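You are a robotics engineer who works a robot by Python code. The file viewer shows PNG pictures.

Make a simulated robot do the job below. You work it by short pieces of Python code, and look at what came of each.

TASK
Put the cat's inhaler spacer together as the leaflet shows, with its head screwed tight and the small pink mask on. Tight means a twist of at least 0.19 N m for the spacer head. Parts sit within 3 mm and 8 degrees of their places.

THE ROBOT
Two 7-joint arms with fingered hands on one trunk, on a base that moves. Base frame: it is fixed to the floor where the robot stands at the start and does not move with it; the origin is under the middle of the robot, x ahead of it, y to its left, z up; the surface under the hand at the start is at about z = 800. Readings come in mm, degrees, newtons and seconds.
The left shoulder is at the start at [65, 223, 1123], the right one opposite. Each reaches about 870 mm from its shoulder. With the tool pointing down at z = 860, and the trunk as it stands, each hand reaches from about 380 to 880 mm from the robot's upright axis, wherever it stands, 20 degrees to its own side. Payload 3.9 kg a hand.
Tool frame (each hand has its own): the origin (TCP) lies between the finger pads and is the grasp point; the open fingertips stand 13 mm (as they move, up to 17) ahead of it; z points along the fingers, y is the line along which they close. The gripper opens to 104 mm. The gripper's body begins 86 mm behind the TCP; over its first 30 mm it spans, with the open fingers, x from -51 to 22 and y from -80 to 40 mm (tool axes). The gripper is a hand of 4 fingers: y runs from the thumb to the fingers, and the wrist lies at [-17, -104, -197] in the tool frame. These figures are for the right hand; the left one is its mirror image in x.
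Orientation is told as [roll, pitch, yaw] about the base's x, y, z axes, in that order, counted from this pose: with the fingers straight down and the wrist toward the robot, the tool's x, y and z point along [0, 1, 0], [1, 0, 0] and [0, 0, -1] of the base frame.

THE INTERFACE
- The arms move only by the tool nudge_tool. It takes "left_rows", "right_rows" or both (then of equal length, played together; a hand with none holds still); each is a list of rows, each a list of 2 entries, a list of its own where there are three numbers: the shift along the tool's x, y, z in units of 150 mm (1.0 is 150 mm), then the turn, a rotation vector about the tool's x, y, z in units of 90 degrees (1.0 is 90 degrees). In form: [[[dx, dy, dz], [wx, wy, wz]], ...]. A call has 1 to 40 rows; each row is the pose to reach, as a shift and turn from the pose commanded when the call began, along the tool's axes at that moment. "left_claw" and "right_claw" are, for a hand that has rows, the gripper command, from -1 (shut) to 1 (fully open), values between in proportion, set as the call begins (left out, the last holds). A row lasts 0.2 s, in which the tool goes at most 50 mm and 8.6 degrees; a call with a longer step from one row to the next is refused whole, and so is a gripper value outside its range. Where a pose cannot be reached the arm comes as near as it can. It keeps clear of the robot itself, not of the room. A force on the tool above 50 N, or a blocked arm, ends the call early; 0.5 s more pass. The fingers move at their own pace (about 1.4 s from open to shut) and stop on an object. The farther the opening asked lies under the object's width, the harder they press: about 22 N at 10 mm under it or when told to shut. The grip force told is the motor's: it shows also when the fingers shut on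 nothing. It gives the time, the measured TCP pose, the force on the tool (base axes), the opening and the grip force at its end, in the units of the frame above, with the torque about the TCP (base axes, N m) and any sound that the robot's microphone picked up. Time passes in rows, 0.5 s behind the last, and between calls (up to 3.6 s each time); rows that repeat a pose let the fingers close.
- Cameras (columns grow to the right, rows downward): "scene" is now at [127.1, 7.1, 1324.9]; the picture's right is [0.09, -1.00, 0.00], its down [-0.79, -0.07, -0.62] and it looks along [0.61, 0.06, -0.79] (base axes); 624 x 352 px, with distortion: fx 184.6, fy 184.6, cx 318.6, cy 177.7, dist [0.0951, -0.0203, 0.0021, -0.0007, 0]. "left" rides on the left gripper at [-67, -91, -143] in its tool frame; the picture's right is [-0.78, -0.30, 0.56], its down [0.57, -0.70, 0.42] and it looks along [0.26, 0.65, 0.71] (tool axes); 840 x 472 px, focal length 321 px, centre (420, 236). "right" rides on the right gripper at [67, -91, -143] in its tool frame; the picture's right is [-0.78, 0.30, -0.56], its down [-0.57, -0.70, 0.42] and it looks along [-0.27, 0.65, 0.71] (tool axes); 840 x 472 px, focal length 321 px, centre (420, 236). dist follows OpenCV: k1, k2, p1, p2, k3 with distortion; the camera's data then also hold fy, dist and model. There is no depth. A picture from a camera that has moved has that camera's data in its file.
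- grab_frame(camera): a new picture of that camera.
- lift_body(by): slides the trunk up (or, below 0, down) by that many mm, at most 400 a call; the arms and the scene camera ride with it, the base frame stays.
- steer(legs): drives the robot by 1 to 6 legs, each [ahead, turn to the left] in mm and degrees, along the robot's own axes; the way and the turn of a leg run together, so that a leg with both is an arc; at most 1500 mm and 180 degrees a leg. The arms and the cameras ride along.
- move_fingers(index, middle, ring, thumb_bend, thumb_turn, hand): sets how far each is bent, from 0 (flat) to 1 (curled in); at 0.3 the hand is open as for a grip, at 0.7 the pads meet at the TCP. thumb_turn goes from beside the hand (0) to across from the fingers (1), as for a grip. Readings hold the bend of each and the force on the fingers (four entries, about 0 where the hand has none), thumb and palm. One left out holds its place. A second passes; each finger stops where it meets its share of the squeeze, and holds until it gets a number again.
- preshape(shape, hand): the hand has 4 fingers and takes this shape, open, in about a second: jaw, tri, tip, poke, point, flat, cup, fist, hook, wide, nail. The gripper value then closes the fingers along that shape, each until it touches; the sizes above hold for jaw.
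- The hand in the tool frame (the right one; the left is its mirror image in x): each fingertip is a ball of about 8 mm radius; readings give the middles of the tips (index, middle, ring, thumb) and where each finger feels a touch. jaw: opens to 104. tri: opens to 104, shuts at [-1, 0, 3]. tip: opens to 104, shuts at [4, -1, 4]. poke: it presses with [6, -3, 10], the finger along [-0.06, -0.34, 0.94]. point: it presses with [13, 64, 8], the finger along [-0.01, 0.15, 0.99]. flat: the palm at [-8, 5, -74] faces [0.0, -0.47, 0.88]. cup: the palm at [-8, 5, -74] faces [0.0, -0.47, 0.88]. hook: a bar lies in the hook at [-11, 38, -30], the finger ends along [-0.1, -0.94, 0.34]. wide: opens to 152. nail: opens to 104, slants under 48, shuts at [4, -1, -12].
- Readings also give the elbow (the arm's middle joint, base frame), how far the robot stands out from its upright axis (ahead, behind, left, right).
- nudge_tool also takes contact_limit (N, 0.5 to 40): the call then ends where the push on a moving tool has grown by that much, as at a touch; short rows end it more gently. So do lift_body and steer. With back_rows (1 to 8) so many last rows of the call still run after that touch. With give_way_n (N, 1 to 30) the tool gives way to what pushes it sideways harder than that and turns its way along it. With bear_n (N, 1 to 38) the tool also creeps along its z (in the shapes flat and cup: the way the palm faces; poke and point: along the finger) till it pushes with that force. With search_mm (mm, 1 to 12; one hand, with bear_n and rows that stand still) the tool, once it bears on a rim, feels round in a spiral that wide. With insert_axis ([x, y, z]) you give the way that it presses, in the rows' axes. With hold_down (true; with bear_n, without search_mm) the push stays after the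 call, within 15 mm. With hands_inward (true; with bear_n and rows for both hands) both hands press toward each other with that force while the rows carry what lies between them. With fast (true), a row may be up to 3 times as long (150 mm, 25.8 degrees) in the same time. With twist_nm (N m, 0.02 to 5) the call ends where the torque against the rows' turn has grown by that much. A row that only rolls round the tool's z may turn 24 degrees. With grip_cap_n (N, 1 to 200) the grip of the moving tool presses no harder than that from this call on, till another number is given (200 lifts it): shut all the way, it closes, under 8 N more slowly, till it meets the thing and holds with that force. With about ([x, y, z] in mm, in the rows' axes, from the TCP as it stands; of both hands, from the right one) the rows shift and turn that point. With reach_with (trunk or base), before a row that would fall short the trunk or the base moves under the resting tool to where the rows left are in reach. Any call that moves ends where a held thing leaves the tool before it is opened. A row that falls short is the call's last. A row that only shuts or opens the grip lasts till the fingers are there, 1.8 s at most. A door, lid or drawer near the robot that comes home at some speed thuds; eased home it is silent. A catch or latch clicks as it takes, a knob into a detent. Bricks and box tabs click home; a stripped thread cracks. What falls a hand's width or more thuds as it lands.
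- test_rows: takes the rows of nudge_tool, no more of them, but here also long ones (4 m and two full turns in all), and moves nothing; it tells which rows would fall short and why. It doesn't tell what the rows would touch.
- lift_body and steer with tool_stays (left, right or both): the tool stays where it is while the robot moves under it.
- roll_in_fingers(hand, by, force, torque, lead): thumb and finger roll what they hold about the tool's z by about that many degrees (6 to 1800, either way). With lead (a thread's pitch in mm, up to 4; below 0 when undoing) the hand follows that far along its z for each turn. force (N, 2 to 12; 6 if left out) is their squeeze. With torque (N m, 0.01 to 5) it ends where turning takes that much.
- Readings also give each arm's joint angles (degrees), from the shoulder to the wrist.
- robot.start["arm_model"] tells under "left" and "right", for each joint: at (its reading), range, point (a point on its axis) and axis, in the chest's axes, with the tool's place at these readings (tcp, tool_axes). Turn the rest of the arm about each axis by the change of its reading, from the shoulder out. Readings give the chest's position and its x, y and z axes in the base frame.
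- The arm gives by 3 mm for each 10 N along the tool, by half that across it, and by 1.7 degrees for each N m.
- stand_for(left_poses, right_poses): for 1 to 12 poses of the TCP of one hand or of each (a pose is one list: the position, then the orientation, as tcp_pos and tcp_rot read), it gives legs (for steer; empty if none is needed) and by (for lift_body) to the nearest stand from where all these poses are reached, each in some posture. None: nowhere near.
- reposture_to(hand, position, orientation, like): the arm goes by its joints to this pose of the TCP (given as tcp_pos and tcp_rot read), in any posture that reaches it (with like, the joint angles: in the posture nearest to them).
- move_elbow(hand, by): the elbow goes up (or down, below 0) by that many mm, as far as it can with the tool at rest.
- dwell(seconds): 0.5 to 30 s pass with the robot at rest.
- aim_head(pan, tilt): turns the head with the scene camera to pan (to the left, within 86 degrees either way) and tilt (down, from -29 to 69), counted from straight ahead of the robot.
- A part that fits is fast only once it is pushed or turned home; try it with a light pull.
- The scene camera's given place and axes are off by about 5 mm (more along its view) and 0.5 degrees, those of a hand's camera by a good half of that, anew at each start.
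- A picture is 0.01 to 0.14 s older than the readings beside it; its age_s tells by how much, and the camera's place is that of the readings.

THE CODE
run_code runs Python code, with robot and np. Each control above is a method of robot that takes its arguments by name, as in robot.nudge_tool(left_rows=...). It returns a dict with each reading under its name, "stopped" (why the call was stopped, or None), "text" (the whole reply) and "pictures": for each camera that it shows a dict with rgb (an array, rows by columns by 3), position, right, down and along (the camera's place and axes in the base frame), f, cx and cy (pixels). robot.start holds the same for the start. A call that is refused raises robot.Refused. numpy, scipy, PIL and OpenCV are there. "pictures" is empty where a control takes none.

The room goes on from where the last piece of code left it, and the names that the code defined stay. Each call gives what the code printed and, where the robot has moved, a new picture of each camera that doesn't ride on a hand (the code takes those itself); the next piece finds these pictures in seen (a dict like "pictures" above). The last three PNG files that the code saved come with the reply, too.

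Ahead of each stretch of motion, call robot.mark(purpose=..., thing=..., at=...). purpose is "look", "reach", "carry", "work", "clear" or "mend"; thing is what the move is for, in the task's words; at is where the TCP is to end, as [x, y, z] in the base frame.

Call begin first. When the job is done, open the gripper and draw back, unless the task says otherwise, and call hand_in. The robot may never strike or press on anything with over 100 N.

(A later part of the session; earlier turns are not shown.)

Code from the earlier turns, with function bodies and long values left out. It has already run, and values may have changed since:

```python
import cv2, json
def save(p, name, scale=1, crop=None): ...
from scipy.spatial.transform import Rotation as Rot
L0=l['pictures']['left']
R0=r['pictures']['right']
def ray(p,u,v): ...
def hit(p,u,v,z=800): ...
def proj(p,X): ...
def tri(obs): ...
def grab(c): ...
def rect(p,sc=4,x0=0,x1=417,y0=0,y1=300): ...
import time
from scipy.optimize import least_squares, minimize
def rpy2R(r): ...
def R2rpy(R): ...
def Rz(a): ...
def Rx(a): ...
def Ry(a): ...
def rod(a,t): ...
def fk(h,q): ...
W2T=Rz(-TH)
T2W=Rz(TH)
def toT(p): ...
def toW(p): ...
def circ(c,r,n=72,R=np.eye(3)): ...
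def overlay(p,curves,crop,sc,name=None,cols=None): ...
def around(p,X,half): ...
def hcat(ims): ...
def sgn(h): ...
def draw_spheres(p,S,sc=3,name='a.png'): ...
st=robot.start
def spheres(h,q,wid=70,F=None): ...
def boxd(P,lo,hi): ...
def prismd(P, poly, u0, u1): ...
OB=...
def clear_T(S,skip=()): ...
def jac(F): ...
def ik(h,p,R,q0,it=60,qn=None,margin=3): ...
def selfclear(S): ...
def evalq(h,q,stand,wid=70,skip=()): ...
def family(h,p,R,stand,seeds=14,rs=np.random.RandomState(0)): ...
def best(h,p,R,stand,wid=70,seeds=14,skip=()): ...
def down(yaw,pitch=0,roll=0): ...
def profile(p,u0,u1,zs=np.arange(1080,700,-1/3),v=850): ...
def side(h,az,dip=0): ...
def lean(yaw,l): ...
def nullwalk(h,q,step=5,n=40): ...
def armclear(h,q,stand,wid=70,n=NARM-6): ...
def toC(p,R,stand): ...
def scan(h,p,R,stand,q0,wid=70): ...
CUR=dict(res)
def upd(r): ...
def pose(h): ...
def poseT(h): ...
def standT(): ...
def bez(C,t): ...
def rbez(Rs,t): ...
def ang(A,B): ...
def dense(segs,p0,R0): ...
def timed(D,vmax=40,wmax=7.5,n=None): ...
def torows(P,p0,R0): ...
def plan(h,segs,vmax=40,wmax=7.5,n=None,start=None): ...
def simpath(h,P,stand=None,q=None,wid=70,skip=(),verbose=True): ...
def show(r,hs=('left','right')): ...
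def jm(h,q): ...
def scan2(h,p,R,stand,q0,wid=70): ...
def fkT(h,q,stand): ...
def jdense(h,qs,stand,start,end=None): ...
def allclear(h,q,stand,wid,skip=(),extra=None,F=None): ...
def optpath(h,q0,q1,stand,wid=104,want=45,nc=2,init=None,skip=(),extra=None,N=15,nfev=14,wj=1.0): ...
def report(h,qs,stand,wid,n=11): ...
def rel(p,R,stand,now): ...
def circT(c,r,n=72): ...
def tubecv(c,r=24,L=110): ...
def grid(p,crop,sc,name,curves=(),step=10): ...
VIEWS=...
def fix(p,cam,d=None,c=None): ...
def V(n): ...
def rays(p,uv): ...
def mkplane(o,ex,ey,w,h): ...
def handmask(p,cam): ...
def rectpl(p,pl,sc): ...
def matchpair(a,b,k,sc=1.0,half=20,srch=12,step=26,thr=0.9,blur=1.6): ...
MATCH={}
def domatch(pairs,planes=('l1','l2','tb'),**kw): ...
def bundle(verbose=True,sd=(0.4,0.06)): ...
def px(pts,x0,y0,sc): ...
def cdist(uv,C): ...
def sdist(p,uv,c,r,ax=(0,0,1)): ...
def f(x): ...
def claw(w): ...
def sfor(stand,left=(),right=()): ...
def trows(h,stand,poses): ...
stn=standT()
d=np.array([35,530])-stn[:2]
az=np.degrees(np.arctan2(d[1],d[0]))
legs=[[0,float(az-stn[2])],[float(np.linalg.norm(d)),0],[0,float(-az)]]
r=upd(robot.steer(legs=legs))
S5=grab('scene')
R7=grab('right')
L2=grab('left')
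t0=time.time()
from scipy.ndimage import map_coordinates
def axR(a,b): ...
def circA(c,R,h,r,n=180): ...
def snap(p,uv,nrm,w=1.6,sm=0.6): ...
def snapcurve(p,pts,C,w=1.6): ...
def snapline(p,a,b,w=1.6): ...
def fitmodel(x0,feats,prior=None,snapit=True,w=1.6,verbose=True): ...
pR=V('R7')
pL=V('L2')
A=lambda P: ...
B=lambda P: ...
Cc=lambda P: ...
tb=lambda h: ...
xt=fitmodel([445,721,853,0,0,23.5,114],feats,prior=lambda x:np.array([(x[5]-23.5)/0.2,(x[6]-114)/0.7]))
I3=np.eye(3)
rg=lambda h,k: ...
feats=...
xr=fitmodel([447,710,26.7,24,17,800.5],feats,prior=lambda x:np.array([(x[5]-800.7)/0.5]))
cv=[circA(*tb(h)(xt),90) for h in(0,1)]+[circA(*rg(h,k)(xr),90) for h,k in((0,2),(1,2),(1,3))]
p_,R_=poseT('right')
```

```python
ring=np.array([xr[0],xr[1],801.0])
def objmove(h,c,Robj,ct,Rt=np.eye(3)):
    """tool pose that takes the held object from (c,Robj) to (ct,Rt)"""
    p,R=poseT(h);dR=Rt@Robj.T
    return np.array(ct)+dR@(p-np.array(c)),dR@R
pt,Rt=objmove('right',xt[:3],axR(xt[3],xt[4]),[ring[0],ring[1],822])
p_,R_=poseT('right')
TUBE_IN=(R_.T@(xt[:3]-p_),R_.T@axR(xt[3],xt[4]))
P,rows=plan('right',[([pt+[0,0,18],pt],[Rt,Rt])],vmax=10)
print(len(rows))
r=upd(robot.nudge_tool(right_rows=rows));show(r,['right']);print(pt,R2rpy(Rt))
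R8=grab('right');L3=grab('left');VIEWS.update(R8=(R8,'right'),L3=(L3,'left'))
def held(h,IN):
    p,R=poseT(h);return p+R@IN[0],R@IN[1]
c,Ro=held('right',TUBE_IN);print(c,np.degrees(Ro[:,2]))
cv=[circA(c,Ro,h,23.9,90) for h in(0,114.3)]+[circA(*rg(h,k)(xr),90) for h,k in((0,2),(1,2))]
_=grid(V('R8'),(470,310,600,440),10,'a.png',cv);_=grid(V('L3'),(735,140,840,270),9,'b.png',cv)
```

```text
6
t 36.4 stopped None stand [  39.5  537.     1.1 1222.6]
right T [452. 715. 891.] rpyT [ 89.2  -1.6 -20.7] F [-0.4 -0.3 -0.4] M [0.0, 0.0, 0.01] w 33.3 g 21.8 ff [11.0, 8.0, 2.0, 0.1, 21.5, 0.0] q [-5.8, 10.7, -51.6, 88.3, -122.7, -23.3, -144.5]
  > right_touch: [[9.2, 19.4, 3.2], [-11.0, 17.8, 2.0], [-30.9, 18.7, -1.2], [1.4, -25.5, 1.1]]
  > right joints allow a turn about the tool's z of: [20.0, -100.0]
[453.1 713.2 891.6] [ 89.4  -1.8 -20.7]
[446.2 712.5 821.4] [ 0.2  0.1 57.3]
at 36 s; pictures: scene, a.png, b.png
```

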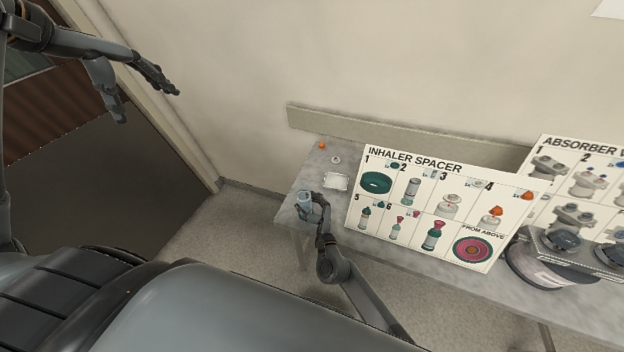

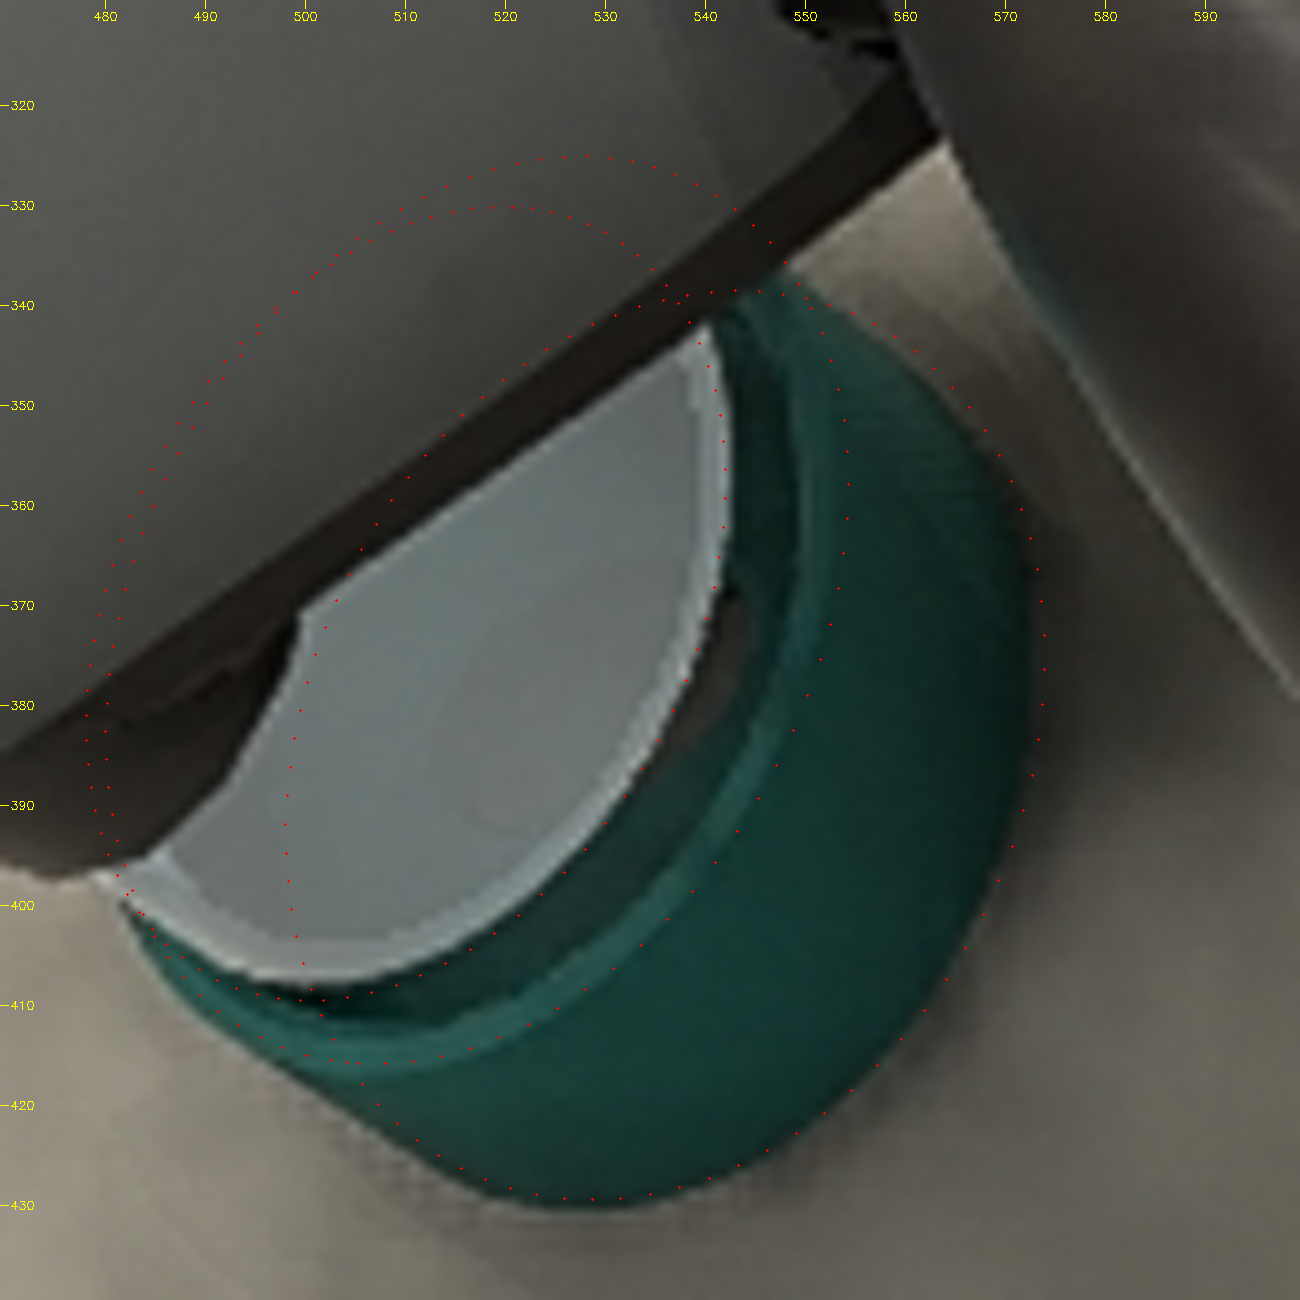

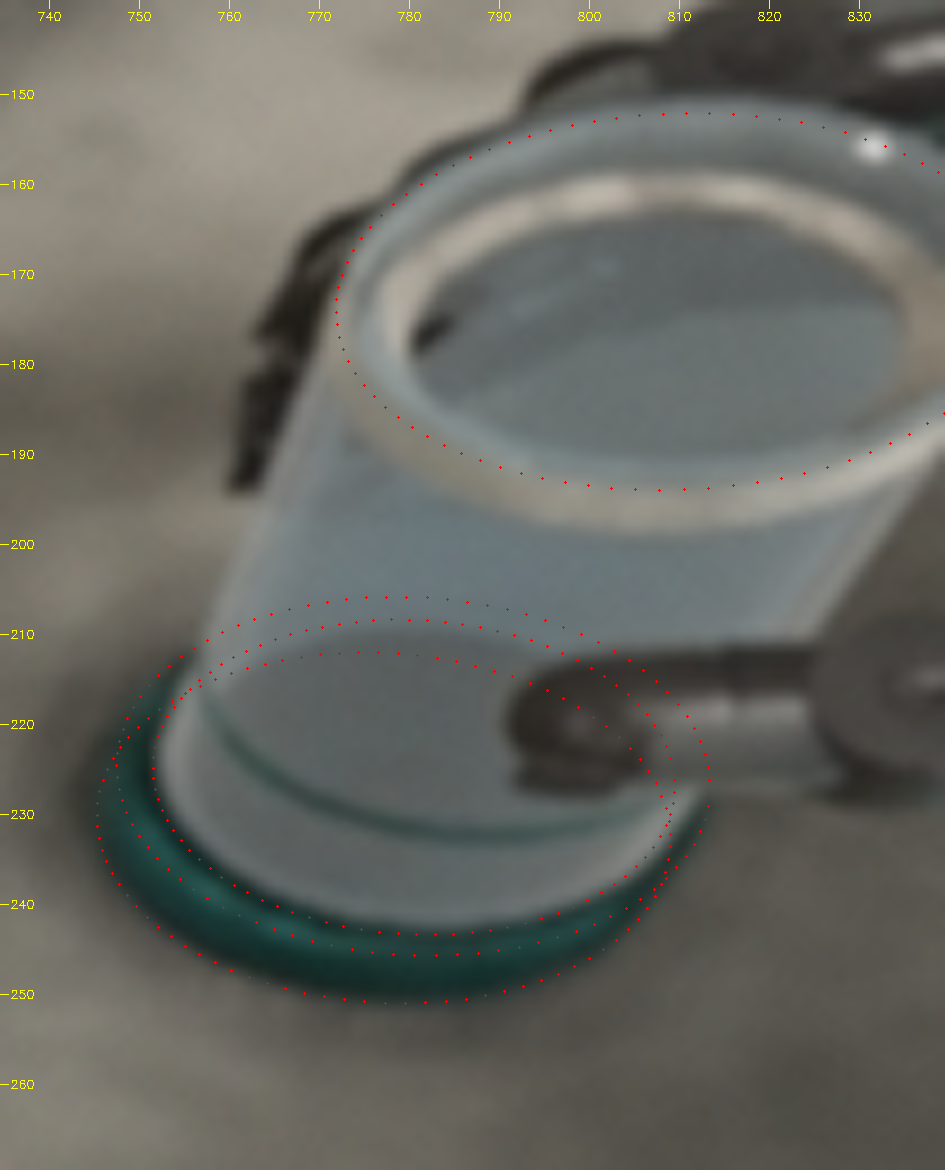

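```python
def camA(p):
    A=np.stack([p['right'],p['down'],p['along']],1);U,_,Vt=np.linalg.svd(A);return U@Vt
MOUNT={}
for h,p in (('right',R0),('left',L0)):
    pp=np.array(st[h+'_tcp_pos']);RR=rpy2R(st[h+'_tcp_rot']);MOUNT[h]=(RR.T@(p['position']-pp),RR.T@camA(p));print(MOUNT[h][0])
def tcp_of(p,h):
    RR=camA(p)@MOUNT[h][1].T;return toT(p['position']-RR@MOUNT[h][0]),W2T@RR
for n in ('R7','R8'):
    a,b=tcp_of(VIEWS[n][0],'right');print(n,np.round(a,2),R2rpy(b))
for i in range(2):
    a,b=tcp_of(grab('right'),'right');print(np.round(a,2),R2rpy(b))
pR=V('R8');pL=V('L3')
B=lambda P:px(P,470,310,10);Cc=lambda P:px(P,735,140,9)
feats=[(pR,'c',A([(560,107),(460,200),(350,325),(250,465),(160,615),(105,720)]),tb(1),1),
(pR,'s',A([(810,283),(1190,568)]),tb(.7),1),(pR,'s',A([(285,868),(610,1075)]),tb(.7),1),
(pR,'c',B([(718,345),(733,450),(715,600),(650,760),(560,870),(440,955),(310,985),(200,965)]),tb(0),1),
(pL,'c',Cc([(158,785),(220,860),(330,912),(450,925),(580,895),(660,845)]),tb(0),1),
(pL,'c',Cc([(420,180),(520,130),(650,100),(800,108)]),tb(1),0.5)]
xt=fitmodel([446.2,712.5,821.4,0,0,23.9,114.3],feats,prior=lambda x:np.array([(x[5]-23.9)/0.03,(x[6]-114.3)/0.2]))
feats=[(pR,'c',B([(830,400),(835,560),(790,730),(700,880),(580,1000),(440,1065),(330,1072),(220,1025)]),rg(1,2),1),
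(pR,'c',B([(900,370),(990,470),(1032,620),(1020,820),(940,990),(790,1140),(620,1208),(480,1185)]),rg(0,2),1),
(pL,'c',Cc([(190,660),(120,730),(100,820),(150,915),(270,980),(420,1000),(560,965),(640,900)])[2:],rg(0,2),1)]
xr2=fitmodel(xr,feats,prior=lambda x:np.array([(x[2]-27.42)/0.03,(x[3]-23.5)/0.1,(x[4]-16.4)/0.1,(x[5]-801)/1]))
print('offset ring - tube',np.round(np.array([xr2[0],xr2[1],xr2[5]+xr2[4]])-xt[:3],2))
```

```text
[  66.6  -89.4 -143.1]
[ -67.7  -91.9 -143.7]
R7 [448.2 724.5 922.6] [ 89.7  -0.1 -20.8]
R8 [451.5 715.  890.5] [ 89.1  -1.6 -20.8]
[451.5 715.  890.5] [ 89.1  -1.6 -20.8]
[451.5 715.  890.5] [ 89.1  -1.6 -20.8]
x [446.26, 711.27, 822.23, -0.23, 0.15, 23.91, 114.15] +- [0.13, 0.11, 0.13, 0.13, 0.14, 0.03, 0.13]
  res [(43, -0.03, 0.3), (24, 0.01, 0.15), (13, -0.01, 0.23), (35, -0.02, 0.14), (38, 0.04, 0.15), (19, 0.23, 0.33)]
x [447.02, 711.38, 27.42, 23.5, 16.44, 801.75] +- [0.13, 0.1, 0.03, 0.1, 0.08, 0.19]
  res [(33, 0.0, 0.26), (39, 0.12, 0.34), (38, -0.2, 0.3)]
offset ring - tube [ 0.8  0.1 -4. ]
at 36 s; pictures: none, as the robot has not moved
```

```python
def lin(h,d,n,rv=(0,0,0),ease=None):
    """rows for a straight shift d (table frame) in n rows"""
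    p,R=poseT(h);d=np.array(d,float);fr=np.arange(1,n+1)/n if ease is None else np.array(ease)
    return [[(R.T@d*f/150).tolist(),(R.T@np.array(rv,float)*f/90).tolist()] for f in fr]
def via(h,ds):
    p,R=poseT(h);return [[(R.T@np.array(d,float)/150).tolist(),[0,0,0]] for d in ds]
robot.mark(purpose='carry',thing='spacer tube into the base ring',at=toW([452.5,715,875]).tolist())
r=upd(robot.nudge_tool(right_rows=via('right',[[.5,0,-1.5]]+[[.5,0,-z] for z in (3,4.2,5.4,6.6,7.8,9)]),contact_limit=3));show(r,['right'])
R9=grab('right');L4=grab('left');VIEWS.update(R9=(R9,'right'),L4=(L4,'left'))
_=grid(V('R9'),(470,310,600,440),8,'a.png');_=grid(V('L4'),(735,140,840,270),7,'b.png')
```

```text
t 38.1 stopped None stand [  39.5  537.     1.1 1222.6]
right T [452.5 714.9 883.4] rpyT [ 89.2  -1.6 -20.7] F [-0.2 -0.3 -0.7] M [0.02, 0.01, -0.02] w 33.4 g 22.1 ff [10.8, 7.7, 2.9, 0.0, 22.1, 0.0] q [-4.6, 10.9, -52.2, 86.5, -123.2, -24.5, -142.8]
  > right_touch: [[8.8, 17.8, 2.5], [-11.1, 18.1, 2.5], [-30.8, 18.4, -1.5], [-0.3, -25.8, 1.2]]
  > right joints allow a turn about the tool's z of: [20.0, -100.0]
at 38 s; pictures: scene, a.png, b.png
```

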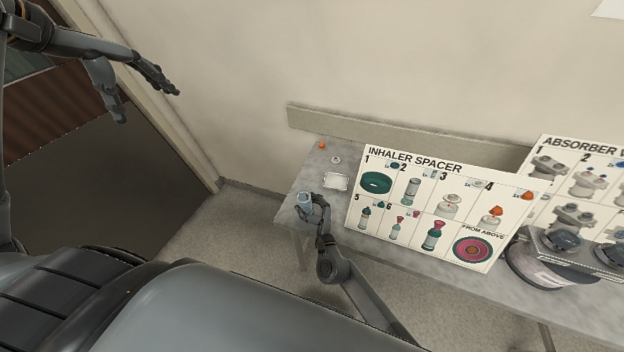

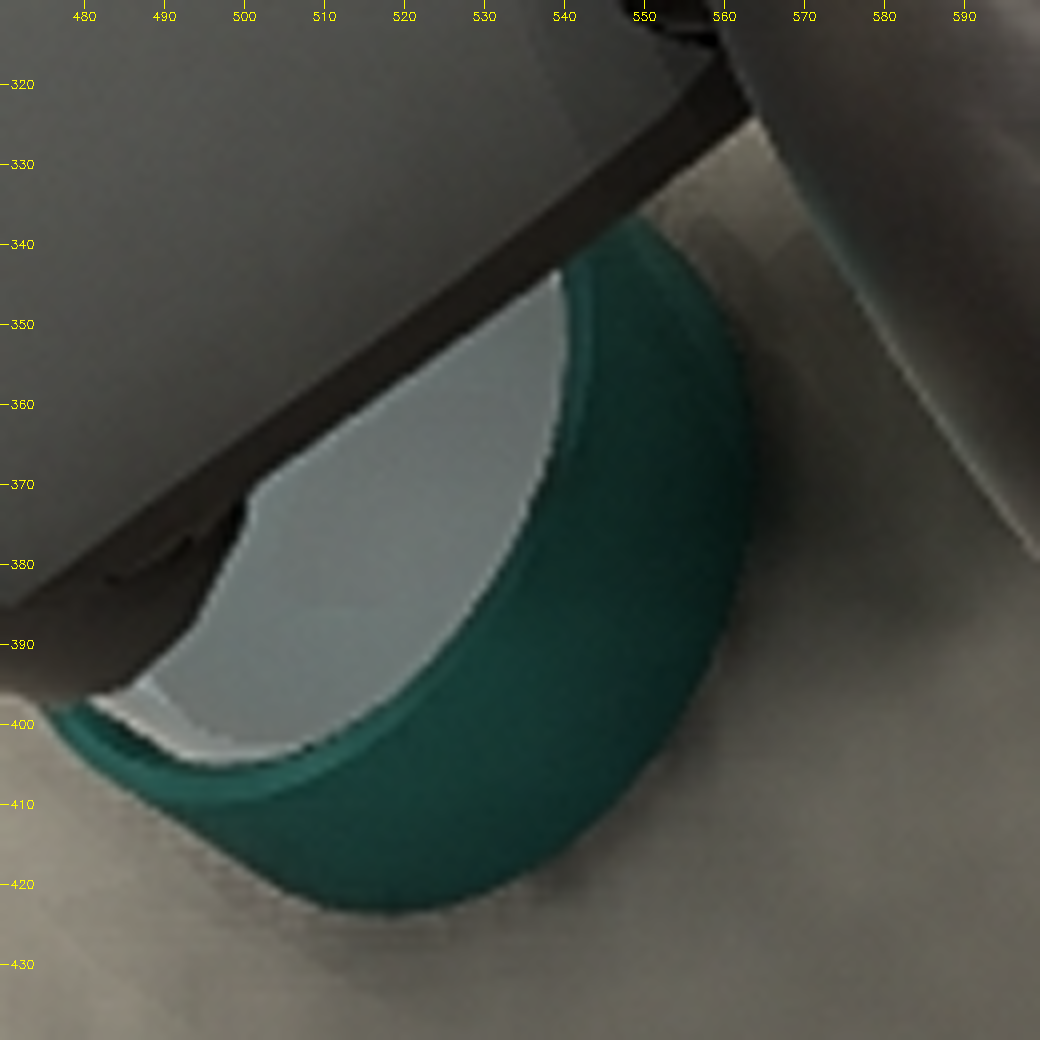

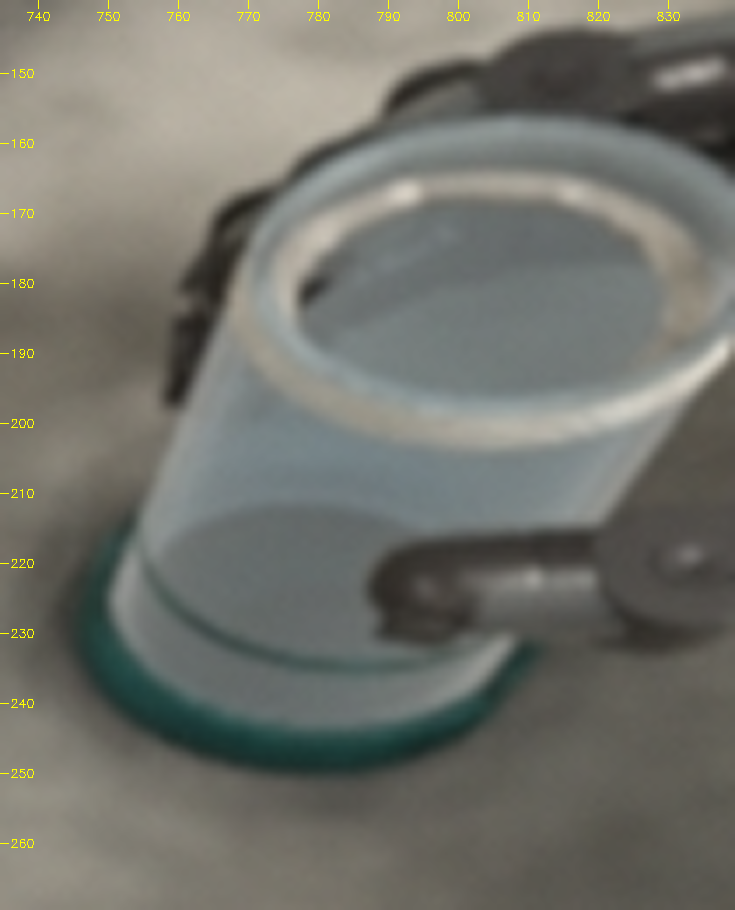

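```python
robot.mark(purpose='work',thing='press the spacer tube into the base ring',at=toW([452.5,715,874]).tolist())
r=upd(robot.nudge_tool(right_rows=via('right',[[0,0,-z] for z in (2,4,5.5,7,8,9,10,11,12,13,14)]),contact_limit=15));show(r,['right'])
R10=grab('right');L5=grab('left');VIEWS.update(R10=(R10,'right'),L5=(L5,'left'))
_=grid(V('R10'),(300,200,600,440),5,'a.png');_=grid(V('L5'),(735,140,840,270),7,'b.png')
```

```text
t 40.8 stopped None stand [  37.8  534.5    1.1 1221. ]
right T [453.1 713.9 874.5] rpyT [ 89.9  -1.9 -20.8] F [ 0.5 -2.4 10. ] M [0.03, -0.03, -0.01] w 33.4 g 21.9 ff [11.2, 8.0, 2.3, 0.1, 21.4, 0.0] q [-3.0, 11.1, -53.2, 84.1, -124.2, -26.8, -140.0]
  > right_touch: [[9.1, 19.3, 2.8], [-10.0, 18.1, 2.3], [-31.2, 19.1, -1.3], [0.7, -26.1, 2.4]]
  > right joints allow a turn about the tool's z of: [20.0, -100.0]
  > heard: snap
at 41 s; pictures: scene, a.png, b.png
```

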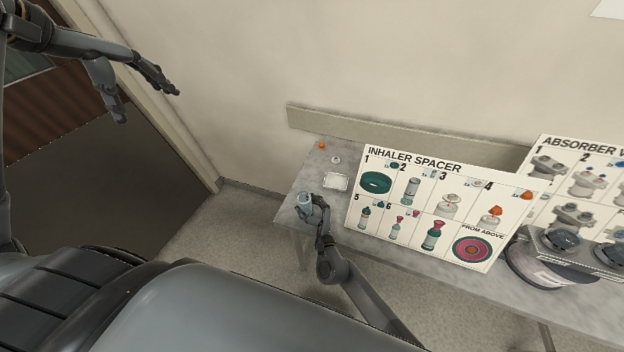

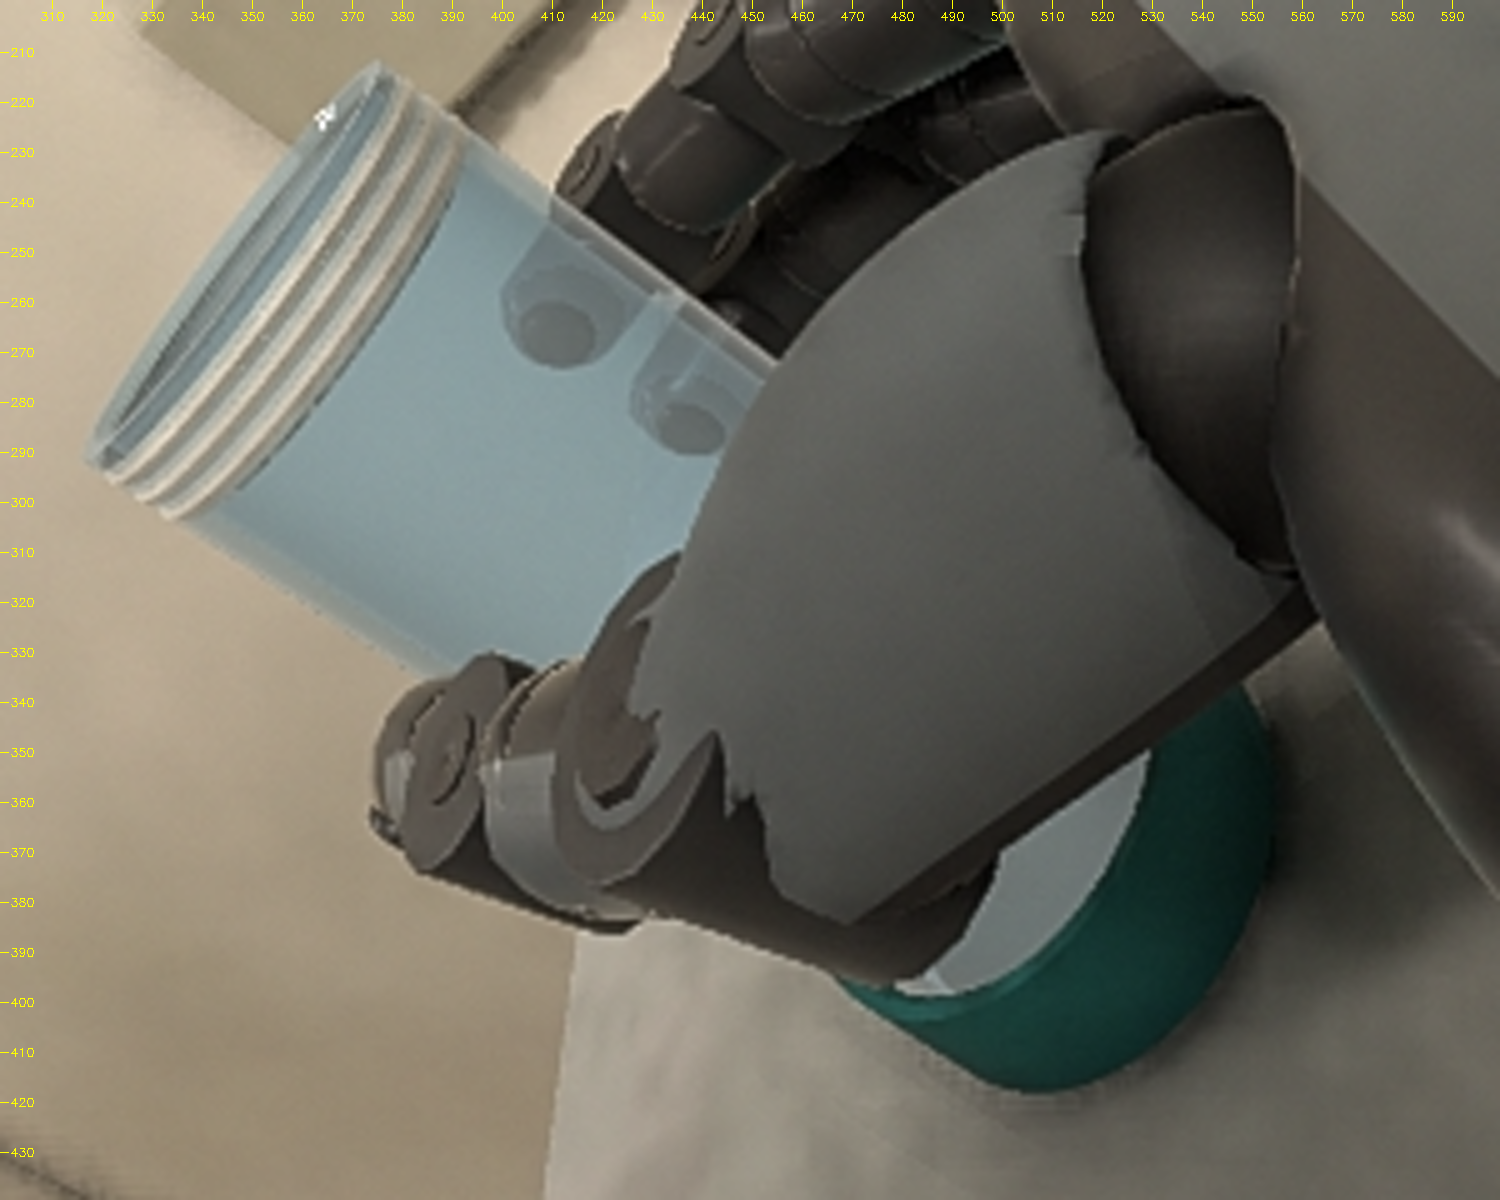

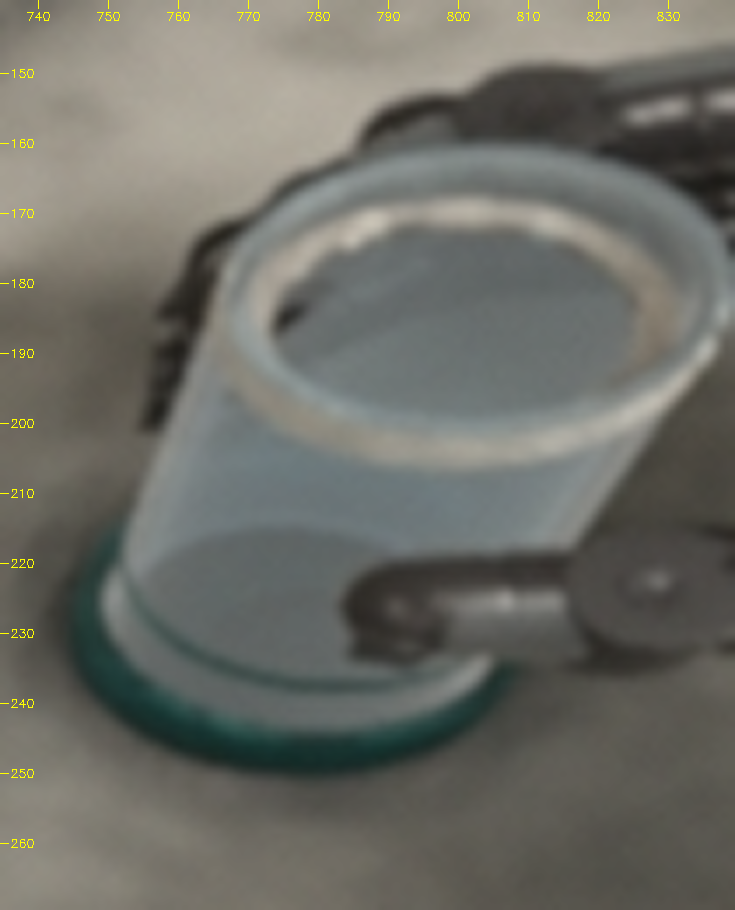

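```python
seat=toT(tri([(V('L0'),658/1.5,186/1.5),(V('L1'),982/2,385/2),(V('R1'),383/2,218/2),(V('L2'),1265/2,209/2)])[0]);print(seat)
valve=toT(tri([(V('L0'),606/1.5,185/1.5),(V('L1'),919/2,373/2),(V('R1'),390/2,141/2),(V('L2'),1129/2,237/2)])[0]);print(valve)
robot.mark(purpose='reach',thing='white valve seat',at=toW([seat[0],seat[1],816]).tolist())
r=upd(robot.preshape(shape='tip',hand='left'));show(r);print(r['left_fingertips'],r['left_bend'])
c=np.array([seat[0],seat[1],801]);cv=[circT(c,21.2),circT(c+[0,0,13],11)]
c2=np.array([valve[0],valve[1],801]);cv2_=[circT(c2,17),circT(c2+[0,0,11],13.3)]
a=hcat([overlay(V(n),cv,around(V(n),toW(c+[0,0,6]),20),10) for n in('L0','L1','R1','L2')])
b=hcat([overlay(V(n),cv2_,around(V(n),toW(c2+[0,0,10]),20),10) for n in('L0','L1','R1','L2')])
save(np.vstack([a,b]),'a.png');save(grab('left'),'l.png',1.5)
```

```text
[747.6 677.1 805.6]
[818.9 769.4 807.7]
t 41.7 stopped None stand [  37.7  534.7    1.1 1221. ]
left T [ 400.4 1022.1 1203.3] rpyT [0.  0.  1.1] F [-0.9 -0.3  0.5] M [0.01, 0.0, -0.03] w 98.3 g 0.0 ff [0.1, 0.0, 0.0, 0.1, 0.1, 0.0] q [-13.8, 66.0, 59.5, 128.5, 84.9, -103.8, 15.5]
right T [453.  714.1 874.4] rpyT [ 89.9  -1.9 -20.8] F [ 0.9 -0.2  9.3] M [0.02, 0.01, -0.03] w 33.3 g 22.5 ff [10.8, 8.0, 2.4, 0.1, 21.5, 0.0] q [-3.0, 11.1, -53.2, 84.1, -124.2, -26.8, -140.0]
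  > right_touch: [[9.0, 19.5, 2.9], [-10.6, 18.6, 1.8], [-30.7, 19.0, -0.8], [1.2, -26.1, 2.1]]
[[-12.4, 58.4, 2.6], [11.4, -2.9, -45.6], [30.4, -7.0, -51.2], [-0.2, -60.4, 0.2]] [0.32, 0.92, 0.93, 0.3, 0.98]
at 42 s; pictures: scene, a.png, l.png
```

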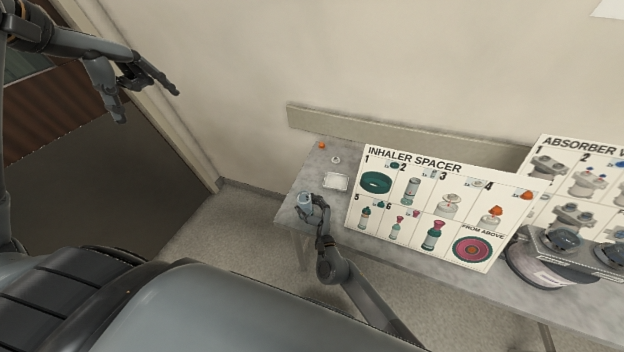

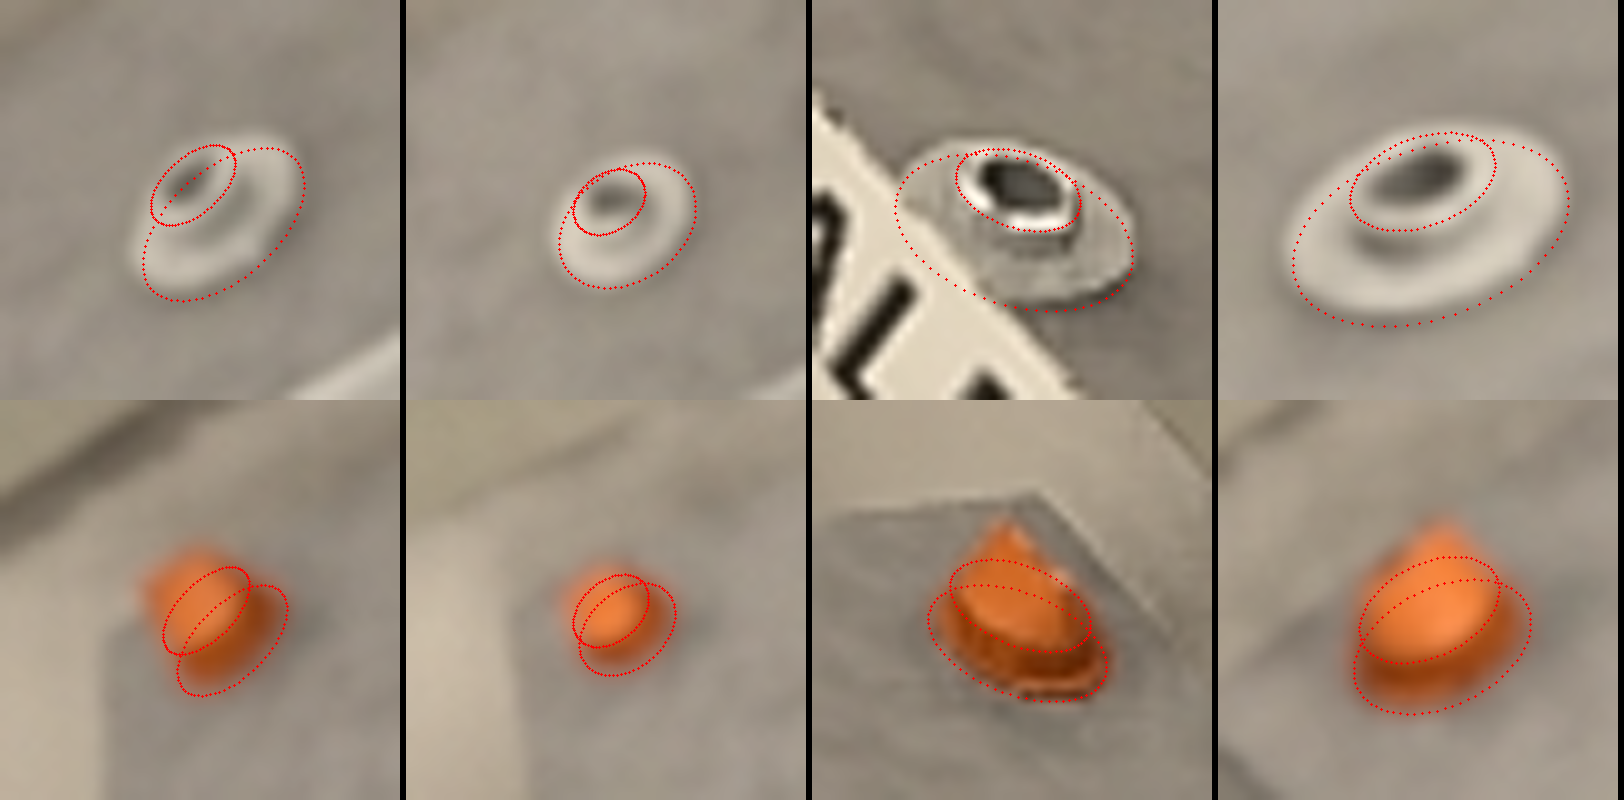

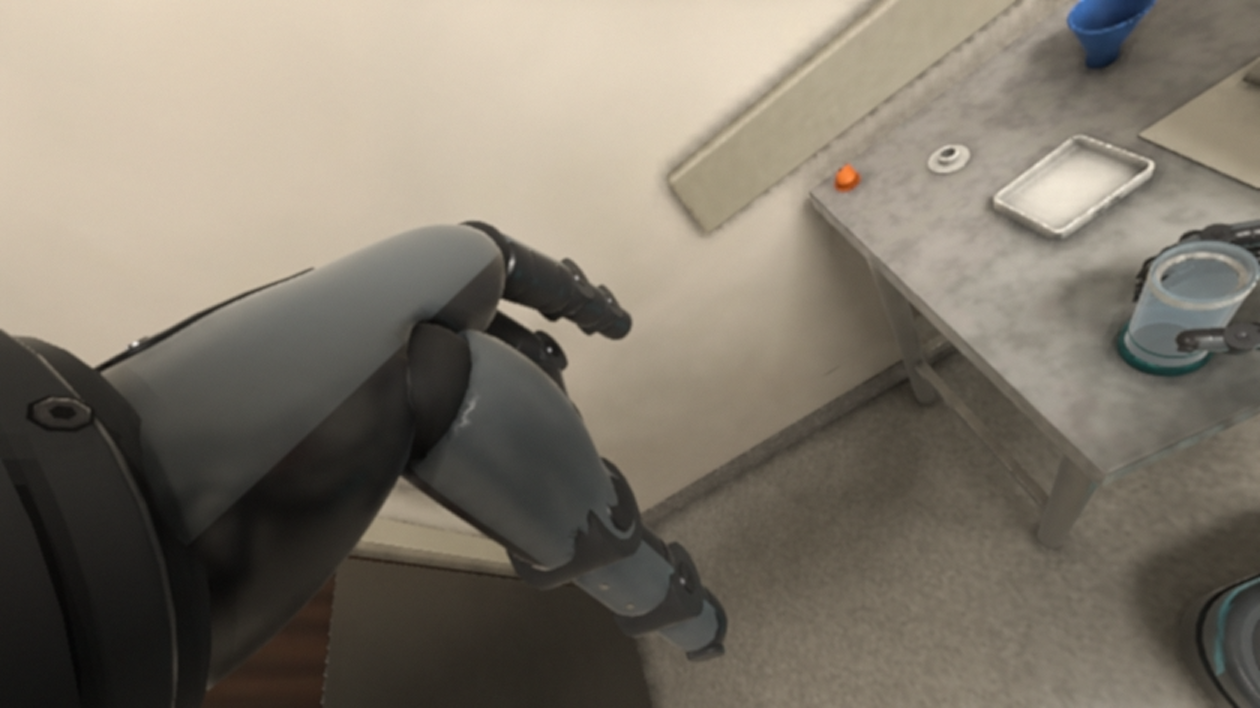

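```python
SHAPE={'left':'tip','right':'jaw'}
_sph=spheres
def spheres(h,q,wid=70,F=None):
    F=F if F is not None else fk(h,q)
    S=_sph(h,q,wid,F)
    if SHAPE[h] in('tip','tri'):
        p,R=F[0],F[1];s=sgn(h)
        for k,x in ((1,-11),(2,-33)):
            if SHAPE[h]=='tri' and k==1: continue
            i=35+6*k
            for j,(y,z,r_) in enumerate([(25,-62,13),(28,-48,12),(28,-32,11),(18,-28,10),(8,-34,9),(-4,-47,8)]): S[i+j]=[*(p+R@np.array([s*x,y,z])),r_]
    return S
print(len(spheres('left',CUR['left_joint angles'])))
OB['tube']=lambda P:boxd(P,[420,683,800],[475,739,921])
OB['rhand']=lambda P:np.minimum(boxd(P,[380,600,820],[510,730,902]),boxd(P,[240,500,810],[400,660,970]))
seat=np.array([747.8,677.3,801.]);valve=np.array([819.5,769,801.])
Rs=down(-60);PIN=np.array([-4,0,3.6])
gs=seat+[0,0,11.6]-Rs@PIN
pre=gs+[-8,10,45]
p_,R_=poseT('left')
P,rowsL=plan('left',[([[560,930,1080],pre+[-25,40,70],pre],[Rs,Rs])],vmax=42)
Q=simpath('left',P,wid=70,verbose=2)
n=len(rowsL);zz=np.interp(np.arange(1,n+1),[0,n-6,n],[0,0,9])
rowsR=via('right',[[0,0,z] for z in zz])
t=robot.test_rows(left_rows=rowsL,right_rows=rowsR)['text'];print(t);assert t.startswith('every')
r=upd(robot.nudge_tool(left_rows=rowsL,right_rows=rowsR,left_claw=claw(44)));show(r);print(r['left_fingertips'])
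R11=grab('right');L6=grab('left');VIEWS.update(R11=(R11,'right'),L6=(L6,'left'))
save(hcat([grid(V(n),(470,310,600,440),5,None) for n in('R10','R11')]),'a.png')
cv=[circT(seat,21.3),circT(seat+[0,0,13],11)]
_=grid(V('L6'),around(V('L6'),toW(seat+[0,0,6]),60),10,'b.png',cv);save(L6,'l.png',2)
```

```text
63
0 [ 415. 1013. 1192.] [ -13   67   56  128   85 -101   13]  [('rhand', 245), ('self', 274)]
2 [ 471.  975. 1147.] [ -9  69  41 125  86 -90   5]  [('rhand', 244), ('self', 278)]
4 [ 524.  931. 1102.] [ -1  74  23 121  87 -80  -2]  [('rhand', 243), ('tube', 247)]
6 [ 575.  885. 1057.] [ 14  74   0 115  87 -72  -8]  [('rhand', 207), ('tube', 208)]
8 [ 622.  836. 1012.] [ 28  65 -16 106  83 -71 -15]  [('rhand', 177), ('tube', 187)]
10 [668. 786. 966.] [ 38  54 -27  94  79 -69 -23]  [('rail', 130), ('tray', 138)]
12 [710. 735. 917.] [ 46  43 -34  78  77 -67 -32]  [('rail', 82), ('tray', 97)]
14 [739. 696. 871.] [ 52  32 -38  61  77 -63 -41]  [('rail', 51), ('tray', 66)]
15 [743. 689. 861.] [ 53  30 -39  57  77 -62 -42]  [('rail', 46), ('tray', 62)]
every row is in reach
left fingertips at the last pose, as now bent (base frame): [[915.0, 379.0, 858.0], [924.0, 444.0, 906.0], [941.0, 452.0, 912.0], [901.0, 497.0, 860.0]]
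right fingertips at the last pose, as now bent (base frame): [[665.0, 538.0, 887.0], [664.0, 536.0, 867.0], [664.0, 533.0, 846.0], [622.0, 570.0, 877.0]]
t 45.4 stopped None stand [  38.   536.     1.1 1220.3]
left T [742.  690.1 861.5] rpyT [ -0.1   0.1 -60.2] F [ 0.2 -0.3 -0.3] M [0.01, 0.02, -0.01] w 43.0 g 0.1 ff [0.1, 0.0, 0.0, 0.1, 0.0, 0.0] q [52.6, 30.0, -38.2, 58.1, 76.7, -62.3, -42.1]
right T [453.6 713.8 876.5] rpyT [ 89.3  -1.6 -20.9] F [-0.1 -0.1 -0.8] M [0.04, 0.03, -0.02] w 32.9 g 21.9 ff [10.0, 7.8, 3.3, 0.0, 22.0, 0.1] q [-4.1, 10.9, -52.5, 85.7, -123.4, -25.2, -141.9]
  > right_touch: [[8.3, 17.9, 3.4], [-11.0, 18.7, 2.2], [-32.4, 19.8, -0.3], [-2.2, -26.4, 0.8]]
  > left joints allow a turn about the tool's z of: [20.0, -140.0]
  > right joints allow a turn about the tool's z of: [20.0, -100.0]
[[-9.3, 28.6, 3.9], [10.2, -4.5, -45.9], [30.2, -7.2, -54.5], [0.5, -31.2, 3.3]]
at 45 s; pictures: scene, a.png, b.png, l.png
```

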